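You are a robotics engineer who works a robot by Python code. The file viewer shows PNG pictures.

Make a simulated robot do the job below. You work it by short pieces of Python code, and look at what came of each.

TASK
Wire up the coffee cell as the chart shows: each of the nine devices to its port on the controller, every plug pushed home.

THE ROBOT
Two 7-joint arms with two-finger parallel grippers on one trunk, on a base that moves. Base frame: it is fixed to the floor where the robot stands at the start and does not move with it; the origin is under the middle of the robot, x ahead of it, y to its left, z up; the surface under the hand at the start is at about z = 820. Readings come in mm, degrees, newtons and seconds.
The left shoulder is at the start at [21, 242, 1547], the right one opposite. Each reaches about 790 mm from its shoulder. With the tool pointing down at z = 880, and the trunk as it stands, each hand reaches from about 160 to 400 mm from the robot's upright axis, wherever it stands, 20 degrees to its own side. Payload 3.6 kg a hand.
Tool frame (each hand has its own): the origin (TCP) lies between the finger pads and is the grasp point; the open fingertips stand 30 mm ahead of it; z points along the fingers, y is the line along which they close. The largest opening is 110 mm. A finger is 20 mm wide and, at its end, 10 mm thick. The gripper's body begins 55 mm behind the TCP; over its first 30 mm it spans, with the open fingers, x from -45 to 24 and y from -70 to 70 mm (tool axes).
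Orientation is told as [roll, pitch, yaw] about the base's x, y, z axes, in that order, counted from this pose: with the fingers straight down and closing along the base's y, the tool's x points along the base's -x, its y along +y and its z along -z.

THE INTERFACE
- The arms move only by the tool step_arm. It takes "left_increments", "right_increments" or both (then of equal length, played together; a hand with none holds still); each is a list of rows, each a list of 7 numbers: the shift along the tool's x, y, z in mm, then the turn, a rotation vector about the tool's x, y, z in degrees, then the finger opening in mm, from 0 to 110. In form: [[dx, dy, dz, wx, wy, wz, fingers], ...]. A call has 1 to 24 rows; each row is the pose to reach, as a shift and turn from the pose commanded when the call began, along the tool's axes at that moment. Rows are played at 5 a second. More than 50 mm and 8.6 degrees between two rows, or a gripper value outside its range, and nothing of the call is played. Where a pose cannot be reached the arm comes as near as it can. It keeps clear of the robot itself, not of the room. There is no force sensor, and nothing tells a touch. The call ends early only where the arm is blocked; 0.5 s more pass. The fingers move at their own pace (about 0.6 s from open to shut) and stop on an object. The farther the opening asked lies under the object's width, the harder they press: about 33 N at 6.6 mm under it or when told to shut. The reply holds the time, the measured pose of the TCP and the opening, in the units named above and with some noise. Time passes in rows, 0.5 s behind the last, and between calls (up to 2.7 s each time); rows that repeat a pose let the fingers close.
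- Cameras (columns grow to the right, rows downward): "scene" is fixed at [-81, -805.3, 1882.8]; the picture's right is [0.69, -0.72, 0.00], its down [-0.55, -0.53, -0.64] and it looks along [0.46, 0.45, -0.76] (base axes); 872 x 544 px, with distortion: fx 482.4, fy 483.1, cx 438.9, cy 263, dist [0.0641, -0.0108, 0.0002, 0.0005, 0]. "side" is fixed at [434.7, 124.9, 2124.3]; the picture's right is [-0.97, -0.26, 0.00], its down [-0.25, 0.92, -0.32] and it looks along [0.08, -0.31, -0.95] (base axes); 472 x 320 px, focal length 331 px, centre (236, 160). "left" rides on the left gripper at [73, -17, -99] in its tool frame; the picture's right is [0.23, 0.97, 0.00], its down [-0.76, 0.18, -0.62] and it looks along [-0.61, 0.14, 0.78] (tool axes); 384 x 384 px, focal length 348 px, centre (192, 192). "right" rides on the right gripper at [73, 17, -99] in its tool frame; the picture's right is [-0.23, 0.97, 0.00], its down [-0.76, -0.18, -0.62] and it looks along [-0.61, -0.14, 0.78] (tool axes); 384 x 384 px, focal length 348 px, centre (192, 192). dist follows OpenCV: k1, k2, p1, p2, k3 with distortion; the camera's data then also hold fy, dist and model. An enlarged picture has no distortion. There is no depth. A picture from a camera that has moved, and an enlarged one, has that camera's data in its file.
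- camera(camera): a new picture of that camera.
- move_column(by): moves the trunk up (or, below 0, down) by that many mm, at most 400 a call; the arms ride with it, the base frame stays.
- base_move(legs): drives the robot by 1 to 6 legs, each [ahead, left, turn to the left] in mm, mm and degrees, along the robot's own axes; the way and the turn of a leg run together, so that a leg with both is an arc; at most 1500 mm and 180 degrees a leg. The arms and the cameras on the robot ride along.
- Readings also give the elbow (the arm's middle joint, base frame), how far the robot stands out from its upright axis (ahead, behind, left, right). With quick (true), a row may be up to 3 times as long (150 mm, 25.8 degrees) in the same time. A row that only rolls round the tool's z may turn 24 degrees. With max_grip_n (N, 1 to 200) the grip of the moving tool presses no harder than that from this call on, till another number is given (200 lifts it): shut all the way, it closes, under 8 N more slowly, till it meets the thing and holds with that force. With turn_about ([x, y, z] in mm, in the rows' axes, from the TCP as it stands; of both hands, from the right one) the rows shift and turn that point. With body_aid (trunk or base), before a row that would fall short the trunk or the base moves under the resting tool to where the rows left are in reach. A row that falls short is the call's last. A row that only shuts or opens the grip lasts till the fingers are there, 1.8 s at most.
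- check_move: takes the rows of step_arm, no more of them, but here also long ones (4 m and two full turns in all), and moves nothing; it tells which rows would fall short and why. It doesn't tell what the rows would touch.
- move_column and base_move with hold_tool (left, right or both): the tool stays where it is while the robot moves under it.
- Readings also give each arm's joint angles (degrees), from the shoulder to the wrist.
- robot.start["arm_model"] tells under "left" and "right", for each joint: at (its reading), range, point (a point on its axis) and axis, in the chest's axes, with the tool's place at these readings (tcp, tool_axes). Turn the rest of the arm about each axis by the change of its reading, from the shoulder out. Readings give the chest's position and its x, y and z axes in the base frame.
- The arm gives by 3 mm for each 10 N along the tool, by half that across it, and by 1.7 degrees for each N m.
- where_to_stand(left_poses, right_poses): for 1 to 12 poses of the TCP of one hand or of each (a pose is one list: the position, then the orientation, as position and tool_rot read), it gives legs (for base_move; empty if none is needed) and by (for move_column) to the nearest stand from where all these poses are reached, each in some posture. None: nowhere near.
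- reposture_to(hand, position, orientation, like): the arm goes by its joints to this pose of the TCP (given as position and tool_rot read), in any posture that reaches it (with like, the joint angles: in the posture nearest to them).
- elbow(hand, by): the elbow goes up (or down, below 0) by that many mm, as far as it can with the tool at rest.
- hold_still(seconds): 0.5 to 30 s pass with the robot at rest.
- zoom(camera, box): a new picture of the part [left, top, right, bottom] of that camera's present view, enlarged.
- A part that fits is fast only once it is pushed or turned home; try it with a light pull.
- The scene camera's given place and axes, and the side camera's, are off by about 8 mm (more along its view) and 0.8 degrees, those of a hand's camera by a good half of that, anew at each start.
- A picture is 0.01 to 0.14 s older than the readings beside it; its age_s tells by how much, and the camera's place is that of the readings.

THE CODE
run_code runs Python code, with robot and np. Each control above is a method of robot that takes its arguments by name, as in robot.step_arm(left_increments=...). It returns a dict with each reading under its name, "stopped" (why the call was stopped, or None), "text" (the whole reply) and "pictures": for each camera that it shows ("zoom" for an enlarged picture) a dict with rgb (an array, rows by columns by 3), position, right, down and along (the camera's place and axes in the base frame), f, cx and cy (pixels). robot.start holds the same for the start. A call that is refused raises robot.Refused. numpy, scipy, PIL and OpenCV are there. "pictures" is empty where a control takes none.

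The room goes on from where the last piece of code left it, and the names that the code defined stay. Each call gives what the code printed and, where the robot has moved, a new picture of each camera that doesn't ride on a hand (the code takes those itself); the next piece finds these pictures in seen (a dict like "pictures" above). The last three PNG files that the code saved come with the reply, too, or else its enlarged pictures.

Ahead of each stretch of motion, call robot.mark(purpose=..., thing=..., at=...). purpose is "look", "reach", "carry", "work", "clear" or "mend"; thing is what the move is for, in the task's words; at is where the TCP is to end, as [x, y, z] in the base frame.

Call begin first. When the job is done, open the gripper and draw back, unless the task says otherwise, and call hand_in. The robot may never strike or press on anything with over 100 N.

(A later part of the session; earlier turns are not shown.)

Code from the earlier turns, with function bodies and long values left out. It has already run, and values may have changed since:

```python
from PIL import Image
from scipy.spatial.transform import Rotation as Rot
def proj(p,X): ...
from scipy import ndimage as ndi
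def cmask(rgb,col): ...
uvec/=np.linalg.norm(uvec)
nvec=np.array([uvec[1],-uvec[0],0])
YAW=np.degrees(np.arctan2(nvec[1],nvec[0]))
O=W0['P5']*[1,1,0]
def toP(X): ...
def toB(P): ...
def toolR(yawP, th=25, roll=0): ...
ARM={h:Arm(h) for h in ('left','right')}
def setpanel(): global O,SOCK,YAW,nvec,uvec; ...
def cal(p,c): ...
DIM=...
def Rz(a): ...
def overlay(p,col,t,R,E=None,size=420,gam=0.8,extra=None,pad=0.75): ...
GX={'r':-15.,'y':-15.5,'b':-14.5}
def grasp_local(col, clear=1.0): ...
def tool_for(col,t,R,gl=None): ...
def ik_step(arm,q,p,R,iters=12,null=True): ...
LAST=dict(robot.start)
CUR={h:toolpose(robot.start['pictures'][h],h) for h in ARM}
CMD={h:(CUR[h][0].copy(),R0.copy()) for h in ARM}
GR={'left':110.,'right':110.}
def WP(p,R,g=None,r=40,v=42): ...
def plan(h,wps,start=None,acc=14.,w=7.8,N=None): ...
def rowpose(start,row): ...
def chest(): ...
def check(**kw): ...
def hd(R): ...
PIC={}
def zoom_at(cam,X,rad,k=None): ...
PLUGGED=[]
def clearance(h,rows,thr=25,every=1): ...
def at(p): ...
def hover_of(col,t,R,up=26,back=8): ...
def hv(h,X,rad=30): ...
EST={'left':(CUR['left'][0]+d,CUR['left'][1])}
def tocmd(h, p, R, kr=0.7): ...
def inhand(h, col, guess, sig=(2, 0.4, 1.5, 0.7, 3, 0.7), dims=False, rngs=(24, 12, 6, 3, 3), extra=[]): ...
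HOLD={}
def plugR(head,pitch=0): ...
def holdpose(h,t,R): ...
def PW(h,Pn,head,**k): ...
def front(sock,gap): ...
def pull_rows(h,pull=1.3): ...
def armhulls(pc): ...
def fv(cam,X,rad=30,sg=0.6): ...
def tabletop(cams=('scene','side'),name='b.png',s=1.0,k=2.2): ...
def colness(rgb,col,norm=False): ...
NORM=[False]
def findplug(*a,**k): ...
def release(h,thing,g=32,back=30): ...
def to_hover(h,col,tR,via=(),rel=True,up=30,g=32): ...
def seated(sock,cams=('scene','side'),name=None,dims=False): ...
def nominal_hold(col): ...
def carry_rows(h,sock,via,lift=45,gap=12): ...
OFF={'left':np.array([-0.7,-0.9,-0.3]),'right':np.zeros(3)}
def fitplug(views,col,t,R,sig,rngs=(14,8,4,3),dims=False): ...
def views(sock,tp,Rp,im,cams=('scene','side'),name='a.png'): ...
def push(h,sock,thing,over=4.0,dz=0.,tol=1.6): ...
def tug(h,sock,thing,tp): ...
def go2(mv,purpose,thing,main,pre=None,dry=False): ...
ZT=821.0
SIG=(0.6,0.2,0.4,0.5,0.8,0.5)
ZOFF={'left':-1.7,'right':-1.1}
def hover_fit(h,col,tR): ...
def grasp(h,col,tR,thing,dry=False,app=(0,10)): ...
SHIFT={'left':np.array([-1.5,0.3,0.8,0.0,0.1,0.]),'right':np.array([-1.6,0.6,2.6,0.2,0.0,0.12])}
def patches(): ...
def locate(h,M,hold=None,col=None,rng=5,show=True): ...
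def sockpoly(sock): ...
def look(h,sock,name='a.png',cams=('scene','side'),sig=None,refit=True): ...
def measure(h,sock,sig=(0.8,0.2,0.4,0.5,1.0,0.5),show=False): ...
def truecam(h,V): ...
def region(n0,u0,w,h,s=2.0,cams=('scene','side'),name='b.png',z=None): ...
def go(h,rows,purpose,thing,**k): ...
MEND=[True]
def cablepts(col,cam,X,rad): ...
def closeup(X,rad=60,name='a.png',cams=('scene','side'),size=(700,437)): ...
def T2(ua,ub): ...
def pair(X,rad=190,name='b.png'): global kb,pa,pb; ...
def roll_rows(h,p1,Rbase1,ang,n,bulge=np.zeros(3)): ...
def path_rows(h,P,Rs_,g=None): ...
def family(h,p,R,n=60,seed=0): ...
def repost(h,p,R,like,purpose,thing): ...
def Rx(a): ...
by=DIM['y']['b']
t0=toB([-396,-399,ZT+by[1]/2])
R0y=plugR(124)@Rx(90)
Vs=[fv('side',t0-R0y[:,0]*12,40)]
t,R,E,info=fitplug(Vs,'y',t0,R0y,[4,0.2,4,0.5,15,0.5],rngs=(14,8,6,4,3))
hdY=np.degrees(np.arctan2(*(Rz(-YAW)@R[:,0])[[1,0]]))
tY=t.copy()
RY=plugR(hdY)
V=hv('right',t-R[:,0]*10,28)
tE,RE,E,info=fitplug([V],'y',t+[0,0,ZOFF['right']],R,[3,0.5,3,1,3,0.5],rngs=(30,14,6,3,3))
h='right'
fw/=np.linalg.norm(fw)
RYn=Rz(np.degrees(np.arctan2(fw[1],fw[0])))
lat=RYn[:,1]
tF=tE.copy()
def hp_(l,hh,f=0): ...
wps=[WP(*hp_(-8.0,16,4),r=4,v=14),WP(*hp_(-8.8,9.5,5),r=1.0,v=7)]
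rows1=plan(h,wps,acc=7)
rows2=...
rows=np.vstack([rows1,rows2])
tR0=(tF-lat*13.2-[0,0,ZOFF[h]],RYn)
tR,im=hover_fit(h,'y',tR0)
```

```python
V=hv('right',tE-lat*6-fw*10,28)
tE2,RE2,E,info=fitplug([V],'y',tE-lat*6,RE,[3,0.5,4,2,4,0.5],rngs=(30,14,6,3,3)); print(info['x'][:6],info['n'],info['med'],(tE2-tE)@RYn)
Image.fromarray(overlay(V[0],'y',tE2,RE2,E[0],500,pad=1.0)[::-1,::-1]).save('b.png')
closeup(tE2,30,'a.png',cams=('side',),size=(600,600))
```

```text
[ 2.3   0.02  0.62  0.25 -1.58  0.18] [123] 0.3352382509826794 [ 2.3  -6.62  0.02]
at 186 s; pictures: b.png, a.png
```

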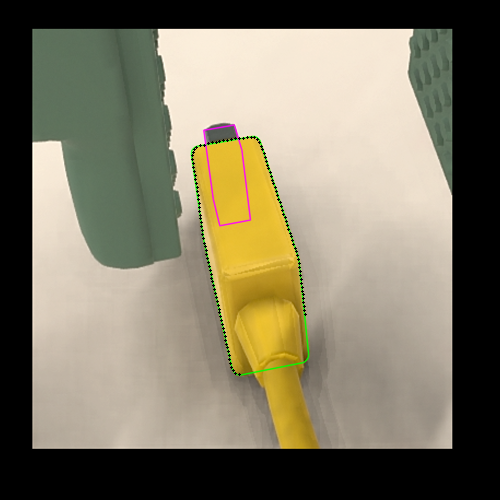

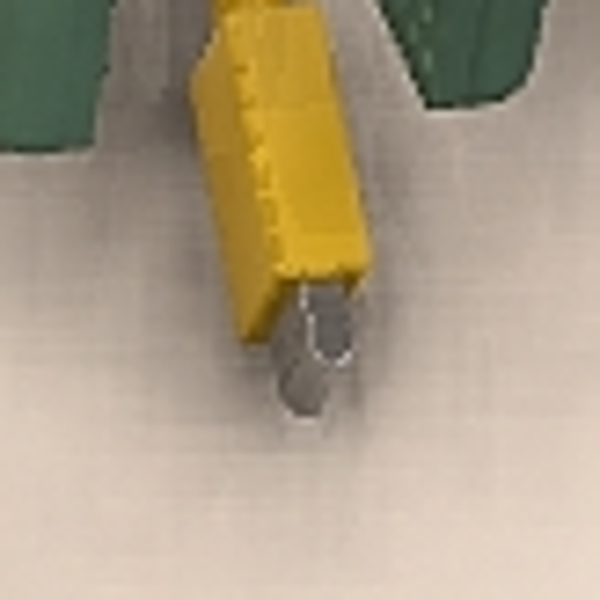

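```python
h='right'; EST[h]=CUR[h]
fw=RE2[:,0]*[1,1,0]; fw/=np.linalg.norm(fw); RYn=Rz(np.degrees(np.arctan2(fw[1],fw[0]))); lat=RYn[:,1]
tF=tE2.copy(); tF[2]=tE2[2]-by[1]/2+by[2]/2
pg,Rg=hp_(0,8.0,3)
piv=tE2+lat*by[2]/2-[0,0,by[1]/2]+(CMD[h][0]-EST[h][0])
def rolled(a,up):
    Q=Rot.from_rotvec(-fw*np.radians(a)).as_matrix(); return piv+Q@(pg-piv)+[0,0,up],Q@Rg
r1=plan(h,[WP(pg+[0,0,5],Rg,g=24,r=3,v=12),WP(pg,Rg,g=20,v=8)],acc=8); r1=np.vstack([r1,np.r_[r1[-1][:6],0]])
aa=47*np.array([0.06,0.19,0.36,0.54,0.72,0.87,0.97,1.0]); PR=[rolled(a,3.0*min(1,a/25)) for a in aa]
r2=path_rows(h,[x[0] for x in PR],[x[1] for x in PR],0)
rows=np.vstack([r1,r2]); print(PR[-1][1][:,2]@RYn)
go(h,rows,'work','yellow plug (lay it flat)',thr=25,dry=True)
```

```text
[ 0.42 -0.66 -0.62]
right 13 rows; ik err 0.0 q [ -27.   37.   46.   92.  142. -122. -125.] {('fing', 'table'): (3.1, 11), ('body', 'table'): (16.7, 11)}
every row is in reach
at 186 s; pictures: scene, side
```

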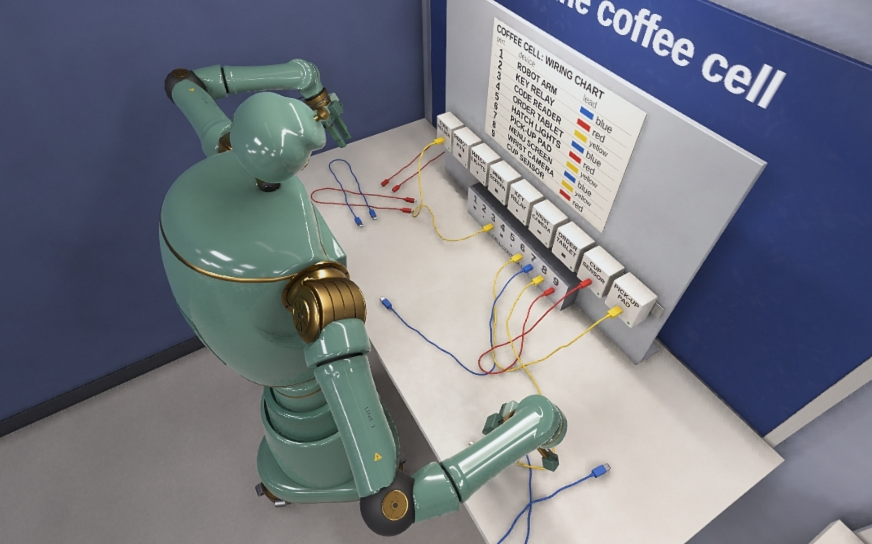

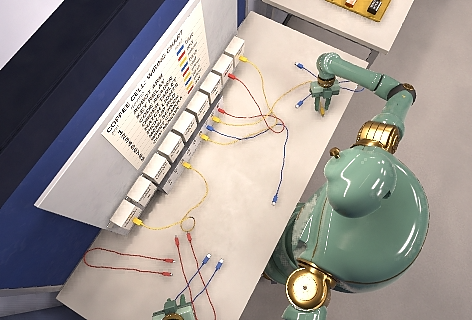

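```python
PR=[rolled(a,3.6*min(1,a/25)) for a in aa]
rows=np.vstack([r1,path_rows(h,[x[0] for x in PR],[x[1] for x in PR],0)])
go(h,rows,'work','yellow plug (lay it flat)',thr=25,settle=False)
Image.fromarray(PIC['right']['rgb'][::-1,::-1]).resize((768,768),Image.BICUBIC).save('b.png')
```

```text
right 12 rows; ik err 0.0 q [ -27.   37.   46.   92.  142. -121. -125.] {('fing', 'table'): (3.7, 11), ('body', 'table'): (17.3, 11)}
right at [-406.01 -435.96  854.2 ] [143.43  16.57 -49.65] | cam-cmd [0.03 0.35 0.8 ] [ 0.02 -0.01  0.04] | read-cmd [ 0.47 -0.58  0.8 ] w 8.9 q [ -22.   33.   50.   92.  143. -133. -117.] elbow [-679. -376.  973.]
at 189 s; pictures: scene, side, b.png
```

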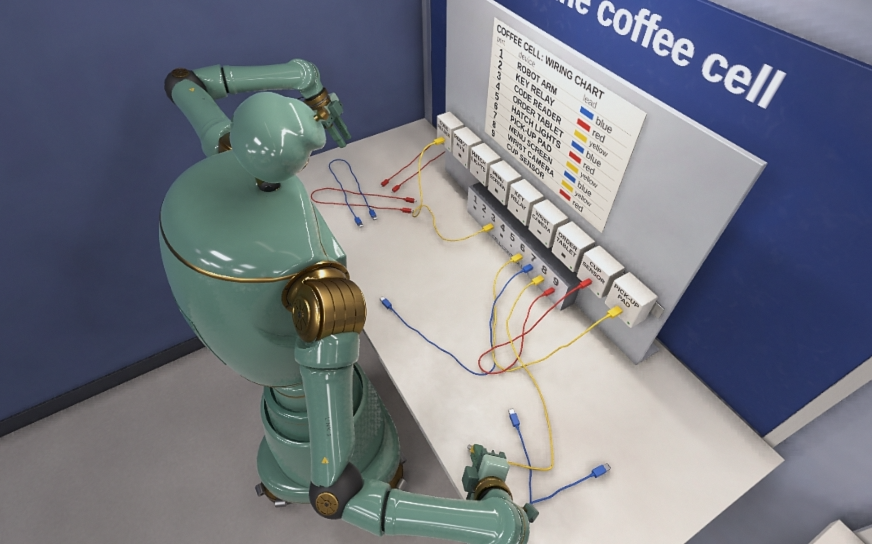

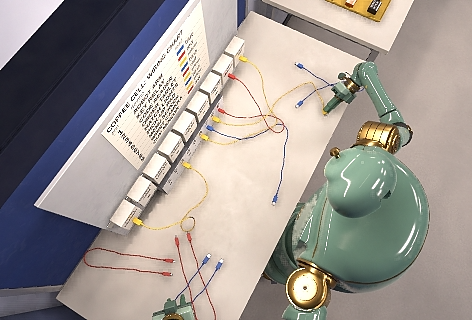

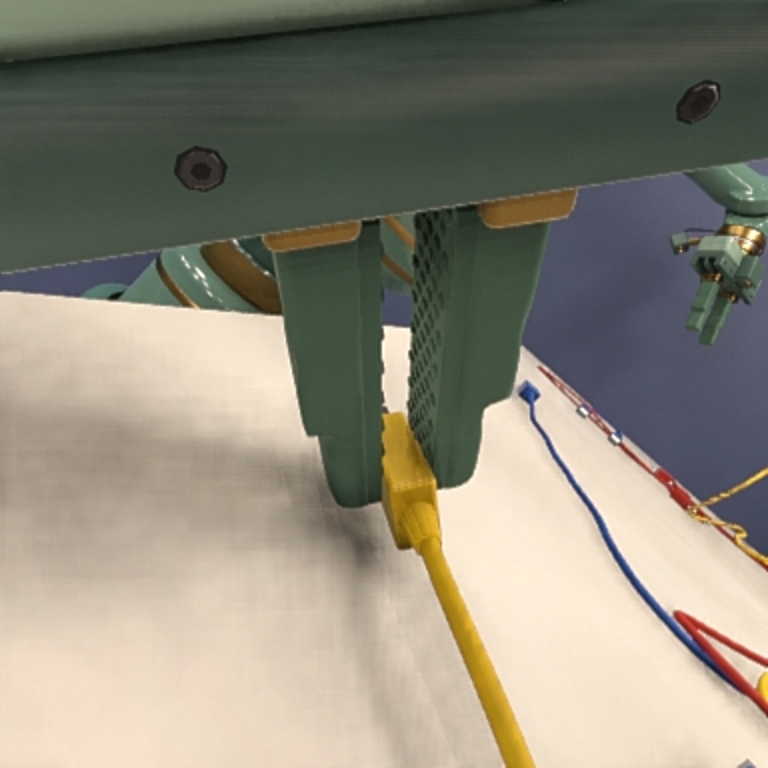

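```python
tR0=(tF+lat*13.2-[0,0,ZOFF[h]],RYn); hp,hR=hover_of('y',*tR0,up=20,back=6)
p,R=CMD[h]; pre=np.array([[0,-1,0,0,0,0,13.5]]); GR[h]=13.5
rows=np.vstack([pre,plan(h,[WP(p-R[:,2]*16-R[:,1]*2,R,g=14,r=6,v=10),WP(hp,hR,g=32,v=36)],acc=10)])
go(h,rows,'work','yellow plug (lay it flat)',thr=15)
tR,im=hover_fit(h,'y',tR0); Image.fromarray(im).save('b.png')
```

```text
right 14 rows; ik err 0.0 q [ -32.   66.   28.  104.  129. -117.  -84.] {('fing', 'table'): (-0.5, 0)}
right at [-385.38 -431.97  873.39] [124.64  24.76  -0.01] | cam-cmd [ 0.74  1.18 -0.06] [-0.22 -0.09 -0.06] | read-cmd [0.41 0.2  0.45] w 30.9 q [ -26.   61.   28.  104.  131. -128.  -78.] elbow [-630. -470. 1070.]
hover fit (plug frame) [ 1.79  1.26  0.05 -0.01  0.03 -0.9 ] n [19] 0.78
at 193 s; pictures: scene, side, b.png
```

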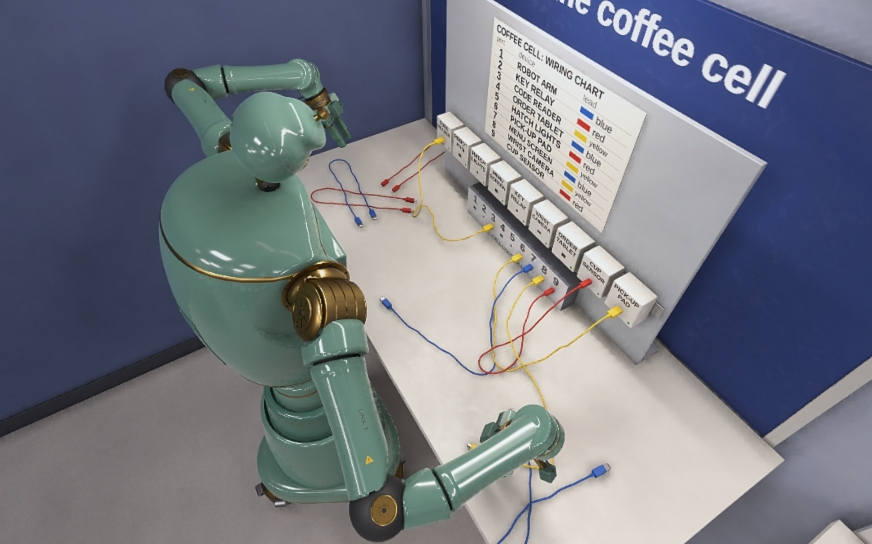

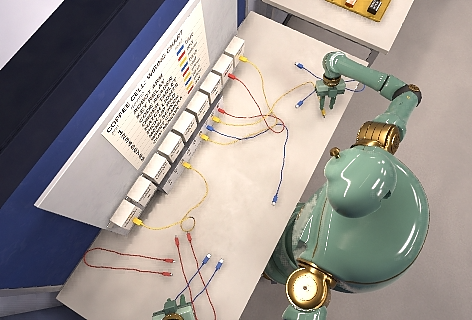

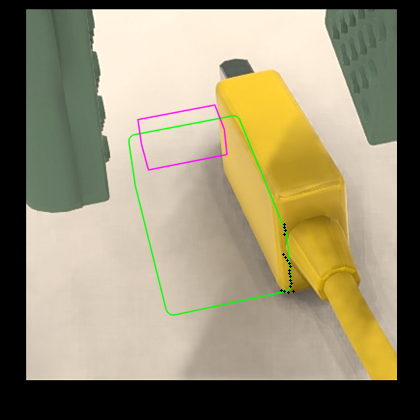

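```python
print(SIG)
V=hv('right',tE2-fw*10,28)
tE3,RE3,E,info=fitplug([V],'y',tE2,RE2,[3,0.5,4,2,4,0.5],rngs=(30,14,6,3,3)); print(info['x'][:6],info['n'],info['med'],(tE3-tE2)@RYn)
Image.fromarray(overlay(V[0],'y',tE3,RE3,E[0],500,pad=1.0)[::-1,::-1]).save('b.png')
for th_ in (32,38):
    R_=toolR(0,th_,90); p_=SOCK['WRIST']-nvec*15.5-30*R_[:,2]+uvec*3
    print(th_)
    for q,el,m in family('right',p_,R_,80)[:10]: print('  ',np.round(q),np.round(el),round(m))
```

```text
(0.6, 0.2, 0.4, 0.5, 0.8, 0.5)
[ 2.26 -0.71 -4.48 -0.91  2.64 -0.04] [128] 0.22226874807078884 [ 2.27  4.48 -0.68]
32
   [ 76.  50. -94.  83.  21.  35. 124.] [-364. -408. 1117.] 48
   [ 72.  50. -87.  83.  14.  34. 130.] [-369. -408. 1105.] 42
   [ 34.  18.  -6.  83. 116. -66.  39.] [-415. -282.  946.] 41
   [  85.   48. -108.   83.   35.   40.  113.] [-351. -405. 1143.] 39
   [ 38.  31. -25.  83. 130. -49.  28.] [-413. -341.  978.] 34
   [ 66.  49. -78.  83.   2.  32. 139.] [-377. -407. 1087.] 33
   [ 33.   9.   5.  83. 109. -78.  43.] [-411. -241.  937.] 32
   [ 34.   7.   7.  83. 108. -80.  44.] [-410. -232.  936.] 30
   [  92.   47. -119.   83. -113.  -45.  -50.] [-341. -398. 1163.] 28
   [  78.   49.  -97.   83. -136.  -36.  -40.] [-360. -408. 1124.] 28
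38
   [ 70.  51. -86.  89.  31.  25. 117.] [-377. -414. 1102.] 55
   [ 63.  51. -76.  89.  17.  22. 129.] [-386. -412. 1083.] 43
   [  77.   51.  -97.   89. -122.  -29.  -58.] [-368. -414. 1122.] 42
   [  83.   50. -105.   89.   51.   33.  101.] [-360. -412. 1139.] 42
   [ 62.  50. -74.  89.  12.  22. 133.] [-388. -411. 1078.] 39
   [ 30.  15.  -3.  89. 106. -61.  42.] [-431. -269.  933.] 38
   [  88.   49. -114.   89. -105.  -37.  -65.] [-352. -408. 1154.] 33
   [ 59.  50. -70.  89.   5.  21. 139.] [-391. -410. 1070.] 33
   [  91.   48. -117.   89.   59.   39.   94.] [-348. -406. 1161.] 30
   [  91.   48. -118.   89. -101.  -39.  -66.] [-347. -405. 1163.] 29
at 193 s; pictures: b.png
```

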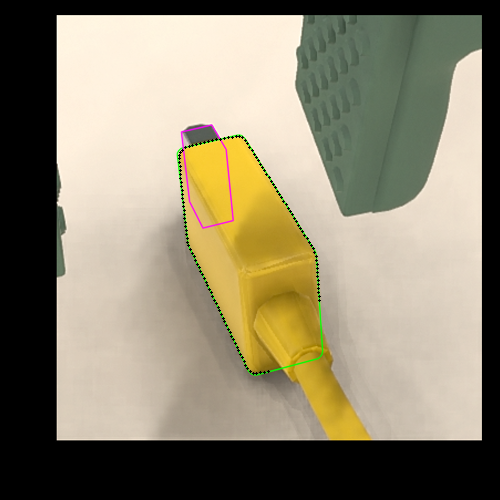

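```python
def cable3d(col,box,step=3,rad=None):
    (n0,n1),(u0,u1),(z0,z1)=box; X=toB([(n0+n1)/2,(u0+u1)/2,(z0+z1)/2]); rad=rad or 0.62*max(n1-n0,u1-u0,z1-z0)
    G=np.stack(np.meshgrid(np.arange(n0,n1,step),np.arange(u0,u1,step),np.arange(z0,z1,step),indexing='ij'),-1).reshape(-1,3).astype(float)
    GB=O*[1,1,0]+G[:,:1]*nvec+G[:,1:2]*uvec+G[:,2:]*np.array([0,0,1.]); ok=np.ones(len(G),bool)
    for cam in ('scene','side'):
        z=zoom_at(cam,X,rad); pc=cal(z,cam); m=ndi.binary_dilation(cmask(z['rgb'],col)); uv=np.round(proj(pc,GB)).astype(int)
        ins=(uv[:,0]>=0)&(uv[:,1]>=0)&(uv[:,0]<m.shape[1])&(uv[:,1]<m.shape[0]); ok&=ins; ok[ok]&=m[uv[ok,1],uv[ok,0]]
    return G[ok]
Pr=cable3d('r',((-200,-20),(-330,-220),(824,1020)))
for n_ in range(-40,-200,-15):
    s_=Pr[abs(Pr[:,0]-n_)<3]; print(n_,[ (round(np.mean(s_[abs(s_[:,2]-z)<10][:,1])),z) for z in range(830,1020,20) if (abs(s_[:,2]-z)<10).any()])
```

```text
-40 [(-275, 1010)]
-55 [(-274, 1010)]
-70 [(-273, 990)]
-85 [(-272, 970), (-273, 990)]
-100 [(-268, 950), (-270, 970), (-252, 1010)]
-115 [(-231, 830), (-267, 930), (-267, 950), (-246, 990), (-246, 1010)]
-130 [(-233, 830), (-228, 850), (-264, 910), (-265, 930), (-243, 970), (-243, 990)]
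-145 [(-247, 830), (-241, 850), (-262, 890), (-264, 910), (-248, 930), (-246, 950), (-243, 970)]
-160 [(-264, 830), (-259, 850), (-258, 870), (-255, 890), (-253, 910)]
-175 [(-275, 830), (-251, 870)]
-190 [(-282, 830), (-243, 850), (-255, 870)]
at 193 s; pictures: 1311_zoom.png, 1313_zoom.png
```

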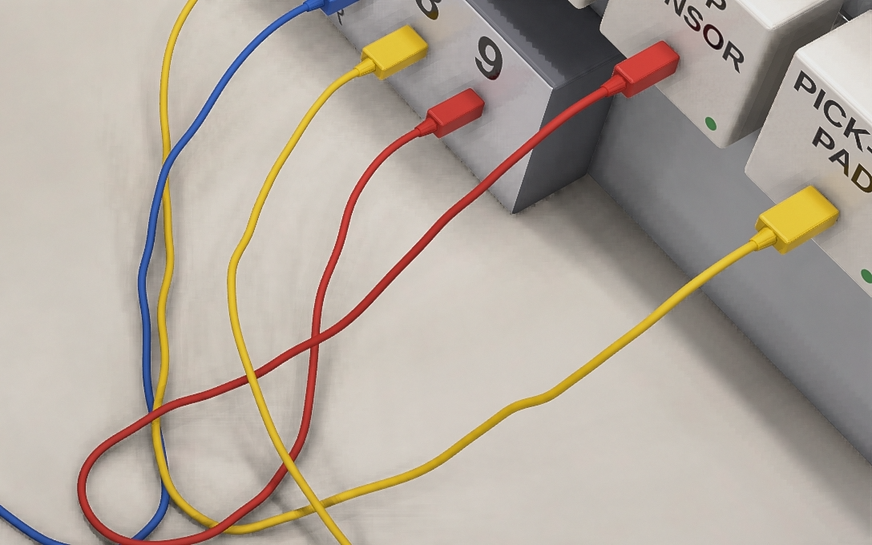

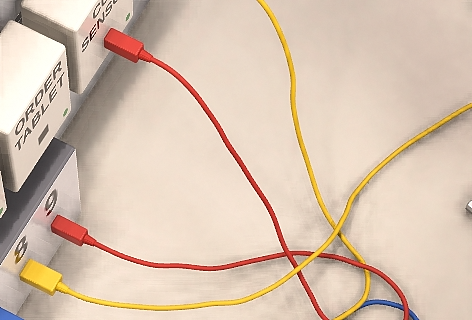

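```python
h='right'; EST[h]=CUR[h]
fw=RE3[:,0]*[1,1,0]; fw/=np.linalg.norm(fw); RYn=Rz(np.degrees(np.arctan2(fw[1],fw[0]))); lat=RYn[:,1]
tS=tE3.copy(); tS[2]=tE2[2]
tF=tS.copy(); tF[2]=tS[2]-by[1]/2+by[2]/2
TH=40
gp,gR=tool_for('y',tF+fw*(-0.5),RYn,grasp_local('y',2.2)); TH=25
p,Rc=tocmd(h,gp,gR); nomS=(gR.T@(tS-gp),gR.T@RYn@Rx(-90))
rows=plan(h,[WP(p+[0,0,14]-fw*3,Rc,g=28,r=6,v=26),WP(p,Rc,v=8)],acc=8); rows=np.vstack([rows,rows[-1],np.r_[rows[-1][:6],0]])
go(h,rows,'reach','yellow plug',settle=False,thr=40)
HOLD[h],V,E,info,(t,R)=inhand(h,'y',nomS,sig=(1.2,0.7,0.2,0.5,0.5,0.6)); print('hold vs nominal',info['x'][:6],'n',info['n'],round(info['med'],2))
Image.fromarray(overlay(V[0],'y',t,R,E[0],500)[::-1,::-1]).save('b.png')
```

```text
right 9 rows; ik err 0.0 q [  -7.   77.   -9.   87.  145. -113.  -97.] {('fing', 'table'): (1.4, 8), ('cam', 'table'): (38.7, 8)}
right at [-378.87 -428.11  851.03] [127.43  40.29  -0.21] | cam-cmd [-0.53 -0.24 -0.5 ] [ 0.17 -0.09 -0.08] | read-cmd [-1.23  0.56 -0.14] w 9.0 q [  -9.   67.    4.   87.  145. -130.  -85.] elbow [-577. -478. 1078.]
hold vs nominal [ 0.74  0.62  0.06 -0.12 -0.29  0.4 ] n [26] 0.35
at 195 s; pictures: scene, side, b.png
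```

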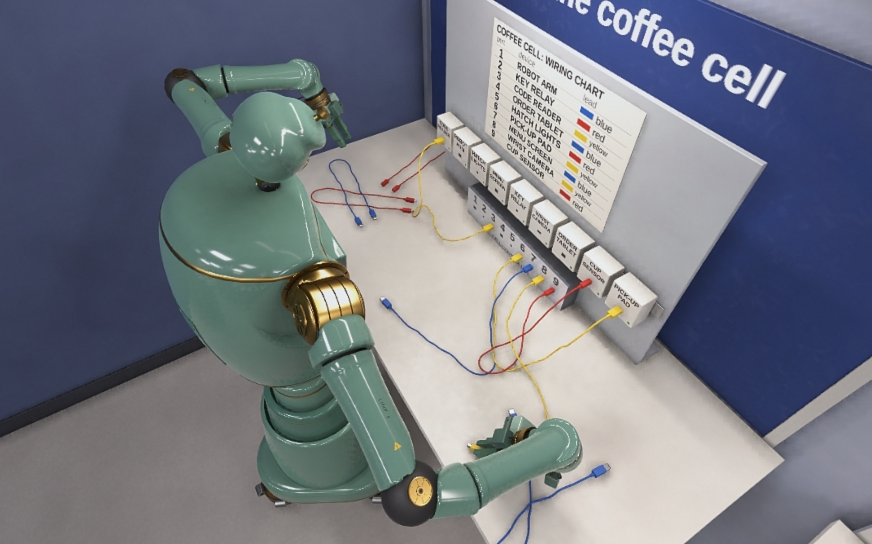

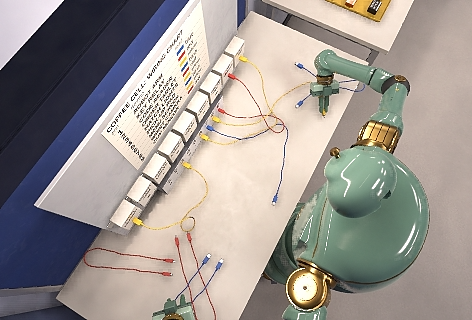

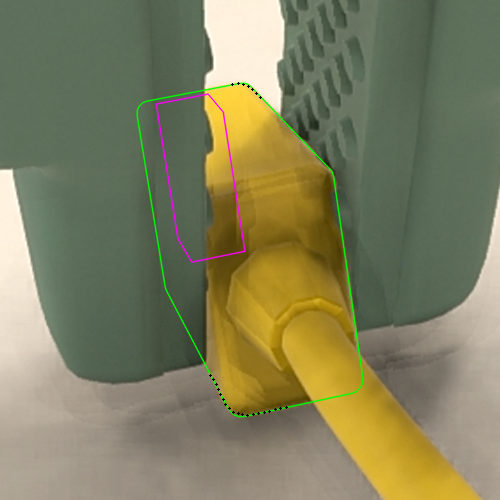

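```python
def PWr(h,Pn,head,roll,**k): return WP(*holdpose(h,toB(Pn),plugR(head)@Rx(roll)),**k)
via=[PWr(h,[-385,-412,905],120,-88,r=40,v=34),PWr(h,[-300,-420,1030],80,-62,r=70,v=44),PWr(h,[-175,-235,1050],28,-22,r=70,v=46),PWr(h,[-95,-112,1018],4,-3,r=30,v=40)]
rows=carry_rows(h,'WRIST',via,lift=0,gap=14); print(len(rows))
clearance(h,rows,40)
print(check(right=rows[:24]))
qs=[]; q=np.array(LAST['right_joint angles']); cp,cR=chest()
for row in rows:
    p,R=rowpose(CMD[h],row); q,e=ik_step(ARM[h],q,cR.T@(p-cp),cR.T@R,iters=6); P=cp+ARM[h].fk(q,True)[2]@cR.T; print(np.round(q),np.round(toP(P[3])),np.round(toP(P[5])),round(e,1))
```

```text
25
right 25 rows; ik err 720.4 q [-64. 142.  28.  97.  80.  63.  74.] {('fing', 'table'): (8.7, 0), ('fing', 'WRIST'): (16.2, 24), ('fing', 'ORDER'): (38.5, 24)}
right hand would fall short: row 5, 6, 7, 8, 9, 10, 11, 12, 13, 14, 15, 16, 17, 18, 19, 20, 21, 22, 23, 24 (row 5: joint 5 at its end (1 is at the shoulder); short by 14.0 mm and 5.0 degrees; another posture of the arm reaches the last pose; with body_aid the robot looks for a place from which the rows are in reach)
[ -10.   72.    1.   87.  146. -124.  -89.] [-574. -486. 1099.] [-304. -527. 1004.] 0.0
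[ -14.   77.    3.   88.  149. -119.  -90.] [-570. -494. 1127.] [-303. -533. 1024.] 0.0
[ -25.   81.   14.   89.  155. -119.  -86.] [-569. -499. 1152.] [-300. -542. 1055.] 0.0
[ -28.   83.   21.   88.  162. -125.  -76.] [-566. -500. 1162.] [-293. -553. 1084.] 0.0
[ -27.   86.   20.   85.  162. -127.  -67.] [-557. -501. 1175.] [-283. -561. 1103.] 34.2
[ -24.   89.   18.   82.  162. -129.  -58.] [-547. -502. 1189.] [-274. -570. 1123.] 71.4
[ -19.   93.   13.   79.  162. -130.  -51.] [-536. -501. 1210.] [-265. -580. 1145.] 111.8
[ -20.   99.   10.   75.  162. -130.  -46.] [-521. -497. 1237.] [-255. -589. 1170.] 162.3
[ -22.  104.   10.   72.  162. -132.  -40.] [-507. -491. 1258.] [-244. -593. 1192.] 218.1
[ -24.  108.    9.   69.  162. -134.  -32.] [-493. -484. 1275.] [-233. -594. 1211.] 276.8
[ -25.  112.    9.   67.  162. -135.  -23.] [-482. -477. 1289.] [-223. -590. 1228.] 335.8
[ -25.  115.    8.   67.  162. -136.  -15.] [-475. -471. 1300.] [-214. -582. 1243.] 387.3
[ -23.  115.    9.   68.  162. -134.   -5.] [-476. -470. 1304.] [-211. -573. 1253.] 412.8
[ -22.  108.   16.   74.  162. -125.    4.] [-497. -484. 1277.] [-220. -562. 1239.] 355.4
[-37.  97.  31.  88. 162. -93.  -5.] [-518. -498. 1219.] [-238. -522. 1153.] 199.9
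[-48.  98.  39.  92. 162. -82.  -8.] [-510. -496. 1216.] [-233. -494. 1131.] 197.3
[-57.  98.  45.  96. 162. -70. -10.] [-504. -495. 1211.] [-233. -465. 1116.] 189.9
[-64. 100.  53. 100. 162. -58. -15.] [-494. -493. 1209.] [-227. -435. 1112.] 184.2
[-64. 103.  59. 103. 162. -43. -22.] [-479. -488. 1216.] [-212. -399. 1149.] 194.3
[-64. 103.  70. 111. 162. -24. -34.] [-476. -487. 1223.] [-221. -352. 1208.] 320.2
[-64.  97. 108. 132. 162.   2. -47.] [-512. -496. 1231.] [-346. -299. 1363.] 720.4
[-64.  69.  75. 142. 100.  39.  24.] [-649. -491. 1168.] [-391. -364. 1201.] 573.5
[-64. 134.  34. 103.  78.  56.  71.] [-346. -402. 1251.] [-187. -265. 1052.] 82.4
[-64. 141.  28.  99.  80.  63.  73.] [-325. -375. 1256.] [-174. -262. 1036.] 57.7
[-64. 142.  28.  97.  80.  63.  74.] [-322. -371. 1257.] [-167. -262. 1039.] 61.2
at 195 s; pictures: scene, side
```

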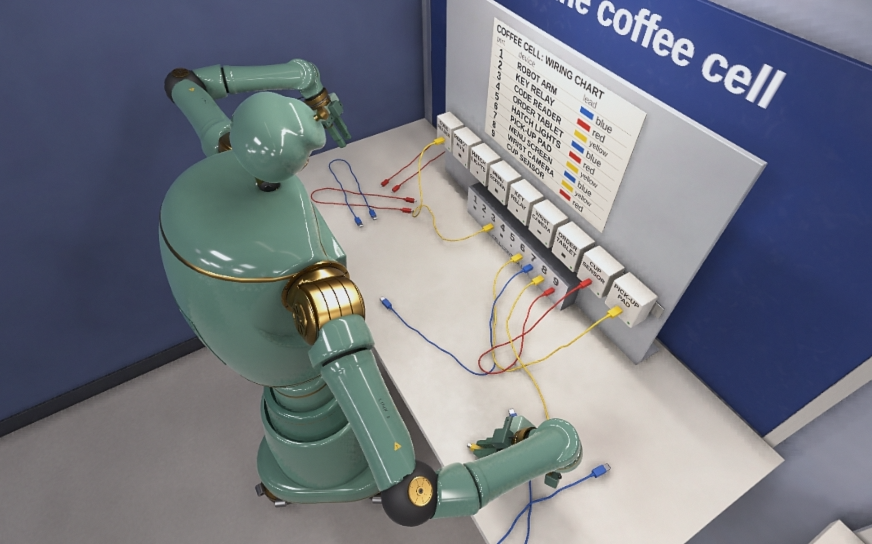

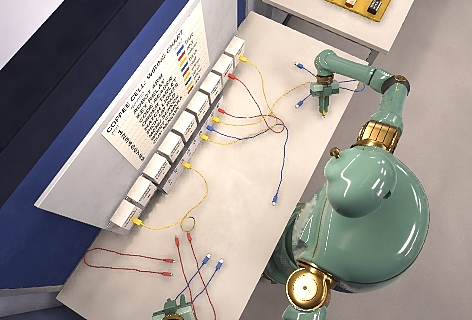

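```python
via=[PWr(h,[-385,-412,900],115,-90,r=40,v=34),PWr(h,[-300,-410,1020],55,-88,r=70,v=44),PWr(h,[-200,-260,1045],5,-60,r=70,v=46),PWr(h,[-95,-112,1018],0,-6,r=30,v=40)]
rows=carry_rows(h,'WRIST',via,lift=0,gap=14); print(len(rows))
print(check(right=rows[:24]))
idx=np.round(np.linspace(0,len(rows)-1,24)).astype(int); print(check(right=rows[idx]))
def trace(h,rows):
    q=np.array(LAST[h+'_joint angles']); cp,cR=chest()
    for row in rows:
        p,R=rowpose(CMD[h],row); q,e=ik_step(ARM[h],q,cR.T@(p-cp),cR.T@R,iters=6); P=cp+ARM[h].fk(q,True)[2]@cR.T; print(np.round(q),np.round(toP(P[3])),np.round(toP(P[5])),round(e,1))
trace(h,rows)
```

```text
28
every row is in reach
every row is in reach
[ -11.   71.    2.   88.  146. -123.  -89.] [-576. -486. 1099.] [-305. -529. 1004.] 0.0
[ -19.   76.    8.   89.  149. -118.  -90.] [-577. -493. 1126.] [-309. -538. 1025.] 0.0
[ -31.   77.   23.   90.  154. -120.  -83.] [-588. -496. 1138.] [-316. -551. 1055.] 0.0
[ -34.   74.   33.   91.  157. -124.  -73.] [-601. -493. 1131.] [-324. -560. 1079.] 0.0
[ -35.   71.   39.   93.  158. -125.  -64.] [-612. -490. 1123.] [-334. -565. 1096.] 0.0
[ -35.   68.   44.   95.  157. -124.  -56.] [-622. -487. 1116.] [-344. -567. 1112.] 0.0
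[ -35.   66.   48.   97.  156. -123.  -48.] [-630. -483. 1108.] [-354. -566. 1128.] 0.0
[ -34.   63.   52.  100.  154. -121.  -39.] [-637. -479. 1101.] [-364. -563. 1144.] 0.0
[ -33.   62.   56.  103.  152. -119.  -31.] [-642. -475. 1094.] [-373. -557. 1160.] 0.0
[ -32.   60.   58.  106.  149. -115.  -23.] [-645. -472. 1087.] [-378. -547. 1173.] 0.0
[ -30.   59.   58.  110.  145. -111.  -13.] [-645. -469. 1081.] [-380. -531. 1181.] 0.0
[ -28.   58.   57.  114.  141. -107.   -4.] [-643. -467. 1074.] [-379. -510. 1185.] 0.0
[ -25.   57.   54.  119.  136. -101.    6.] [-638. -465. 1068.] [-374. -485. 1186.] 0.0
[-23.  57.  50. 124. 130. -95.  17.] [-632. -464. 1064.] [-370. -458. 1186.] 0.0
[-21.  58.  46. 128. 123. -89.  28.] [-624. -466. 1063.] [-365. -429. 1186.] 0.0
[-18.  60.  41. 132. 115. -83.  41.] [-612. -470. 1067.] [-358. -400. 1186.] 0.0
[-14.  63.  33. 134. 108. -75.  51.] [-597. -474. 1073.] [-348. -374. 1181.] 0.0
[ -8.  64.  23. 133. 104. -67.  57.] [-580. -476. 1074.] [-334. -357. 1169.] 0.0
[ -2.  63.  14. 131. 102. -60.  57.] [-567. -471. 1065.] [-319. -349. 1150.] 0.0
[  3.  60.   7. 128. 102. -56.  56.] [-555. -461. 1046.] [-305. -342. 1128.] 0.0
[  7.  55.   1. 125. 101. -52.  55.] [-544. -445. 1022.] [-291. -331. 1107.] 0.0
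[ 10.  49.  -3. 122. 101. -50.  55.] [-534. -425.  998.] [-279. -318. 1084.] 0.0
[ 12.  43.  -6. 120. 100. -47.  54.] [-525. -401.  975.] [-267. -302. 1062.] 0.0
[ 14.  37.  -8. 116.  99. -44.  53.] [-515. -375.  955.] [-254. -284. 1040.] 0.0
[ 18.  31. -10. 109. 102. -43.  49.] [-496. -348.  942.] [-229. -271. 1020.] 0.0
[ 21.  27. -11. 102. 105. -44.  44.] [-478. -328.  936.] [-204. -264. 1007.] 0.0
[ 24.  25. -11.  98. 106. -46.  43.] [-463. -317.  937.] [-187. -262. 1004.] 0.0
[ 25.  24. -11.  96. 107. -47.  42.] [-457. -313.  937.] [-180. -262. 1004.] 0.0
at 195 s; pictures: scene, side
```

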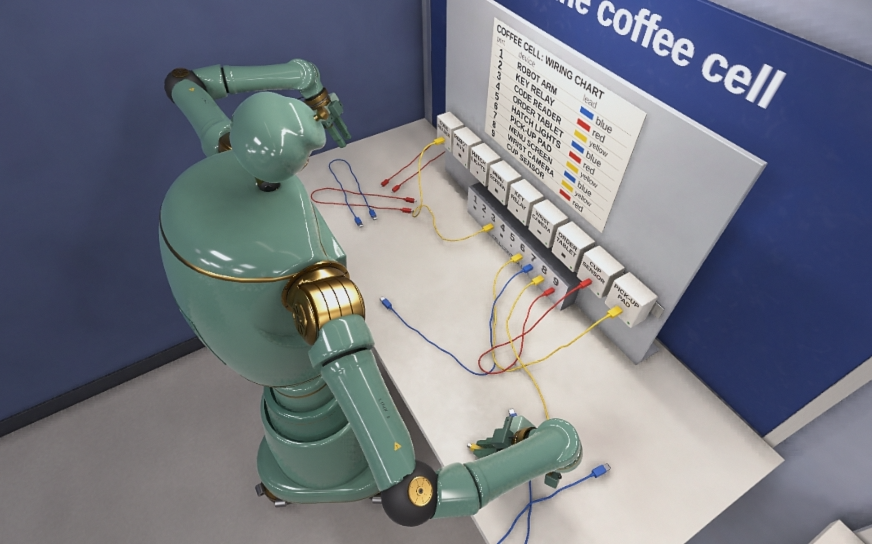

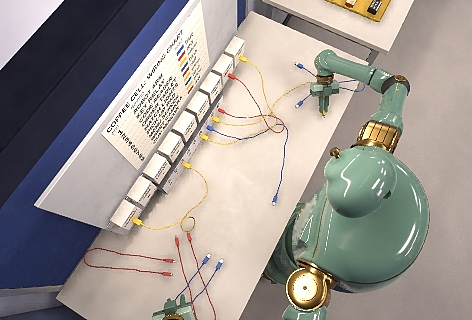

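```python
MEND[0]=False
rows=plan(h,via[:2]+[PWr(h,[-195,-250,1045],5,-56,v=46)])
r=go(h,rows,'carry','yellow plug for the wrist camera',settle=False)
pair(toB([-220,-330,900]),260,'b.png')
```

```text
right 19 rows; ik err 0.0 q [-11.  65.  29. 136. 104. -73.  61.] {('fing', 'table'): (9.0, 0)}
right at [-230.34 -263.51 1063.2 ] [-20.82  32.32  41.81] | cam-cmd [ 0.25  2.68 -1.3 ] [ 0.15 -0.13  0.02] | read-cmd [-0.09  0.99  0.41] w 9.0 q [-40.  76.  49. 136. 102. -54.  56.] elbow [-601. -498. 1152.]
at 199 s; pictures: scene, side, b.png
```

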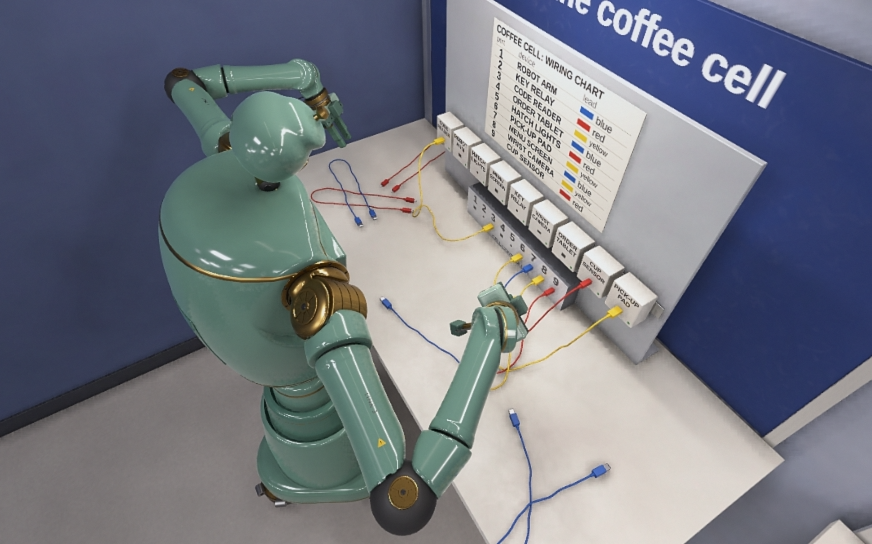

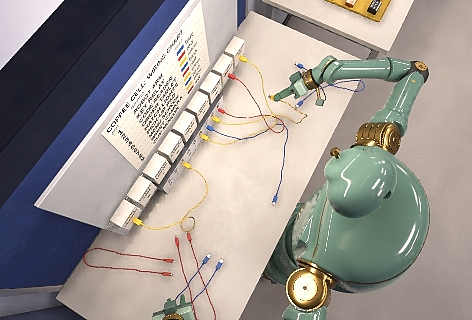

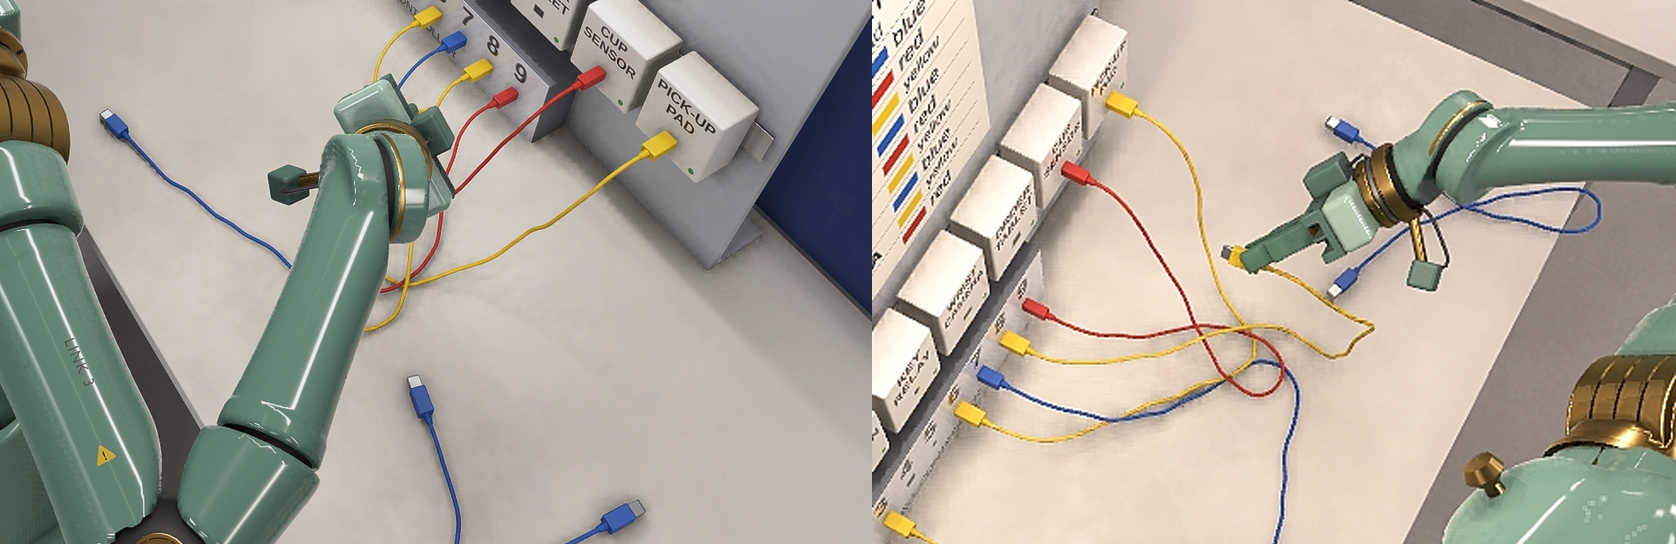

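```python
rows=carry_rows(h,'WRIST',[PWr(h,[-100,-118,1020],0,-8,r=30,v=40)],lift=0,gap=14); print(len(rows))
go(h,rows,'carry','yellow plug for the wrist camera',dry=True,thr=40); trace(h,rows)
```

```text
12
right 13 rows; ik err 315.8 q [-64. 142.  28.  97.  80.  63.  74.] {('fing', 'WRIST'): (15.9, 11), ('fing', 'ORDER'): (38.2, 11)}
every row is in reach
[-31.  75.  41. 135. 101. -55.  57.] [-593. -496. 1141.] [-343. -356. 1181.] 0.0
[-25.  76.  33. 134. 101. -51.  58.] [-585. -496. 1138.] [-335. -353. 1171.] 0.0
[-19.  79.  22. 132.  99. -41.  57.] [-570. -498. 1147.] [-323. -347. 1154.] 0.0
[-14.  97.   2. 130. 109. -10.  42.] [-531. -499. 1230.] [-310. -338. 1134.] 0.0
[-55.  97.  42. 127. 127.  -5.  24.] [-510. -497. 1210.] [-297. -328. 1112.] 0.0
[-64.  93.  80. 132. 150.  -1.  -1.] [-526. -500. 1212.] [-306. -314. 1241.] 315.8
[-64.  93.  57. 136.  90.  14.  48.] [-528. -500. 1200.] [-323. -304. 1140.] 181.6
[-61. 124.  29. 116.  82.  45.  65.] [-388. -440. 1245.] [-253. -285. 1042.] 0.0
[-64. 133.  27. 109.  81.  56.  67.] [-352. -407. 1248.] [-227. -273. 1025.] 4.2
[-64. 139.  27. 102.  80.  63.  70.] [-332. -384. 1255.] [-195. -264. 1030.] 41.2
[-64. 142.  27.  98.  80.  64.  73.] [-325. -374. 1257.] [-175. -262. 1036.] 57.4
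[-64. 142.  28.  97.  80.  63.  74.] [-322. -370. 1258.] [-166. -262. 1040.] 63.0
at 199 s; pictures: scene, side
```

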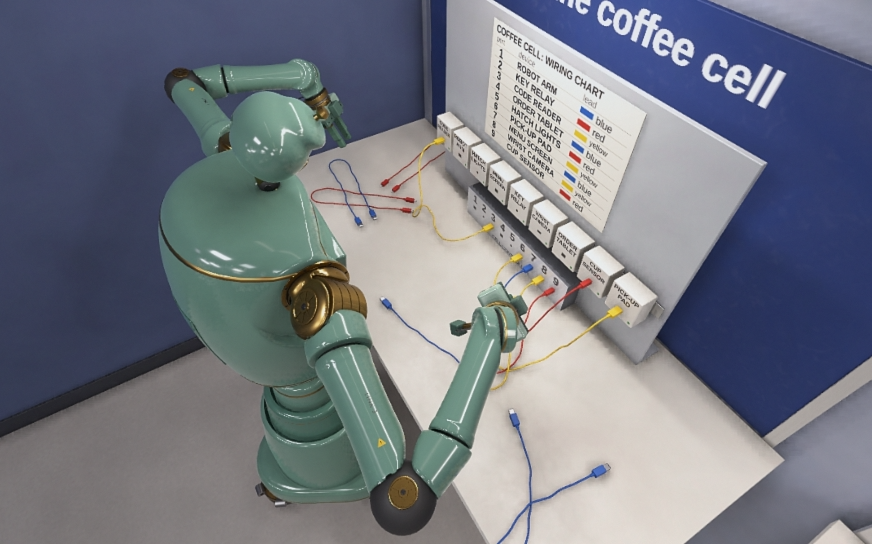

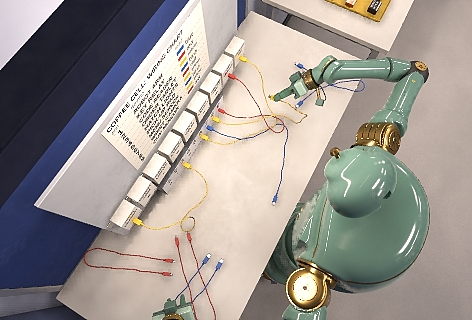

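```python
pT,RT=holdpose(h,toB([-75,-98,1010]),plugR(0)); cp,cR=chest()
qT,e=ik_step(ARM[h],[18,31,-10,109,102,-43,49],cR.T@(pT-cp),cR.T@RT,iters=20,null=False); print(qT,e)
q0=np.array(LAST['right_joint angles'])
for a in np.linspace(0,1,7):
    q=q0+(qT-q0)*a; p_,R_,P,A=ARM[h].fk(q,True); print(np.round(toP(cp+cR@p_)),hd(cR@R_),np.round(toP(cp+cR@P[3])),np.round(toP(cp+cR@P[5])))
```

```text
[ 15.94  29.48  -9.51 109.12 103.93 -42.47  46.41] 2.704268862174653e-13
[-232. -265. 1064.] [-20.88  32.14  41.87] [-598. -498. 1153.] [-347. -357. 1184.]
[-220. -291. 1051.] [-32.5   28.6   51.19] [-615. -487. 1112.] [-347. -385. 1156.]
[-206. -299. 1033.] [-41.13  23.14  60.21] [-618. -469. 1067.] [-342. -398. 1120.]
[-187. -286. 1014.] [-46.16  16.53  68.46] [-607. -445. 1023.] [-328. -394. 1081.]
[-162. -251. 1000.] [-47.52   9.75  76.04] [-583. -414.  984.] [-303. -370. 1045.]
[-135. -195.  997.] [-45.44   3.83  83.17] [-547. -379.  954.] [-271. -327. 1020.]
[-111. -121. 1010.] [-40.4  -0.3  89.9] [-504. -339.  935.] [-234. -266. 1010.]
at 199 s; pictures: none, as the robot has not moved
```

```python
r=repost(h,pT,RT,qT,'carry','yellow plug for the wrist camera')
w_=PW(h,front('WRIST',12),0,v=16); rows=plan(h,[w_],acc=9)
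r=go(h,rows,'carry','yellow plug for the wrist camera',thr=30)
SH0=np.array(SHIFT[h]).copy(); print(SH0)
tp,Rp=look(h,'WRIST',sig=(0.6,0.4,0.2,0.5,0.5,0.8))
Image.fromarray(PIC['right']['rgb'][::-1,::-1]).resize((768,768),Image.BICUBIC).save('b.png')
```

```text
None
right at [-112.14 -119.9  1012.18] [-40.38  -0.28  89.84] | cam-cmd [-0.53  1.74  2.1 ] [-0.05  0.03  0.02] | read-cmd [0.68 1.1  1.22] w 9.0 q [ 53.  62. -70. 110.  48.  15.  99.] elbow [-441. -454. 1086.]
right 6 rows; ik err 0.0 q [ 66.  55. -83.  96.  43.  20. 105.] {}
right at [ -55.7  -114.24 1004.79] [-40.3   -0.29  89.75] | cam-cmd [ 1.7   0.62 -0.55] [-0.09  0.12  0.11] | read-cmd [-0.37 -0.01 -0.04] w 9.0 q [ 64.  55. -81.  96.  40.  20. 108.] elbow [-396. -430. 1094.]
[-1.6   0.6   2.6   0.2   0.    0.12]
locate [('KEY', 0.99), ('KEYled', 0.99), ('KEYt1', 0.99), ('KEYt2', 0.98), ('WRISTt1', 0.97), ('WRISTt2', 0.98), ('P4d', 0.99), ('P5d', 0.99), ('P6d', 0.99), ('P7d', 0.99), ('P8d', 0.98)] shift(n,u,z) [-2.5  -0.76  0.67] [ 0.18 -0.03  0.1 ] sd [0.13 0.08 0.11] res 3.2
in-hand change [ 0.16 -0.    0.06 -0.15 -0.22  0.15] n [27] med 0.27
WRIST front-socket [-21.93   0.38   0.14] tip [-12.93   0.44   0.16] yaw,pitch(up),roll [ 0.36  0.11 -0.08] | est-cmd [-1.01  0.26  0.12]
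at 204 s; pictures: scene, side, a.png, b.png
```

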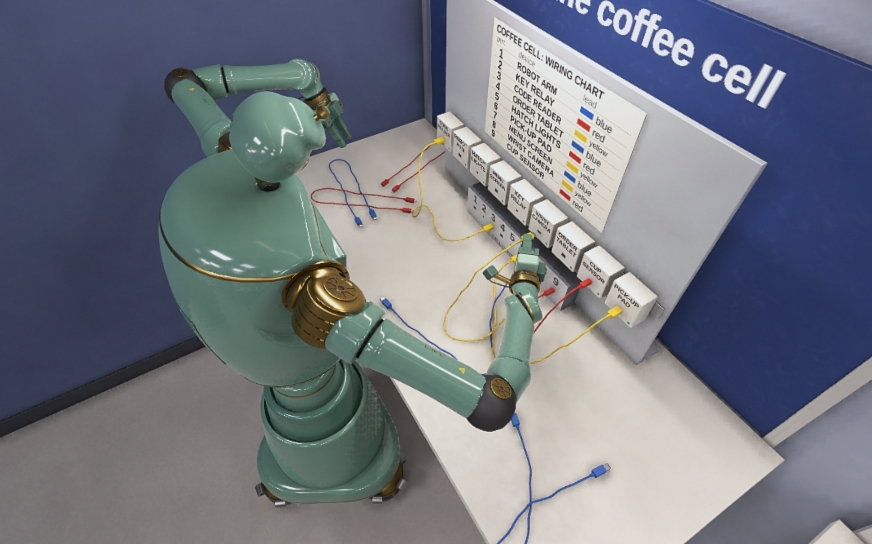

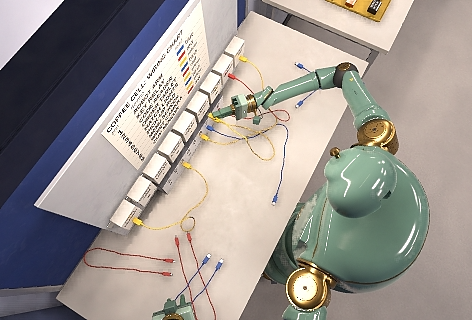

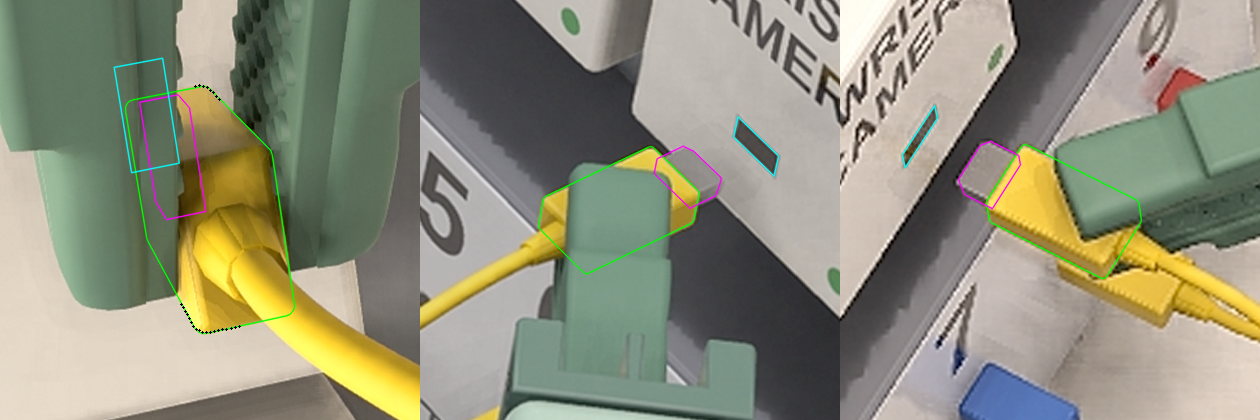

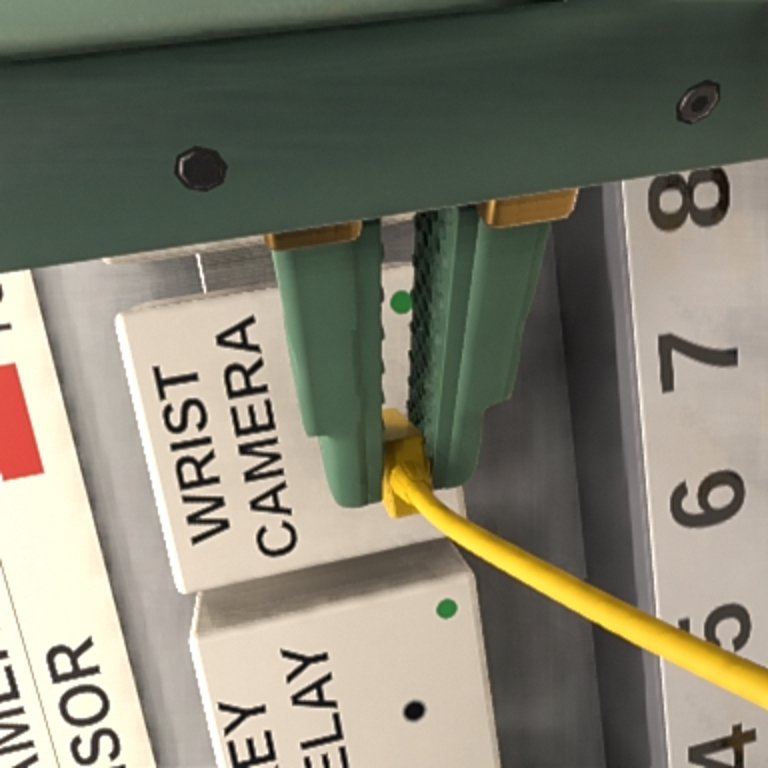

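```python
OFF0=OFF['right'].copy()
ok=push(h,'WRIST','yellow plug into the wrist camera'); OFF['right']=OFF0; print(ok,PLUGGED)
```

```text
right 8 rows; ik err 0.0 q [ 70.  51. -87.  90.  41.  23. 109.] {('fing', 'WRIST'): (4.4, 6)}
in-hand change [-0.03 -0.04  0.    0.04 -0.01 -0.08] n [27] med 0.27
WRIST front-socket [-0.36 -0.19  0.51] tip [ 8.64 -0.14  0.57] yaw,pitch(up),roll [0.27 0.33 0.05] | est-cmd [-5.19 -0.12  0.42]
arm gave [-4.19 -0.37  0.3 ]
in-hand change [-0.03 -0.04 -0.02  0.06  0.04 -0.08] n [27] med 0.31
WRIST front-socket [-0.19 -0.2   0.5 ] tip [ 8.81 -0.23  0.51] yaw,pitch(up),roll [-0.23  0.09 -0.07] | est-cmd [0.47 0.57 0.3 ]
plug moved [ 0.17 -0.01 -0.01] arm gave [1.47 0.31 0.18]
FAST
True ['P3', 'CODE', 'P6', 'PICK', 'P7', 'P9', 'CUP', 'P8', 'WRIST']
at 206 s; pictures: scene, side, a.png
```

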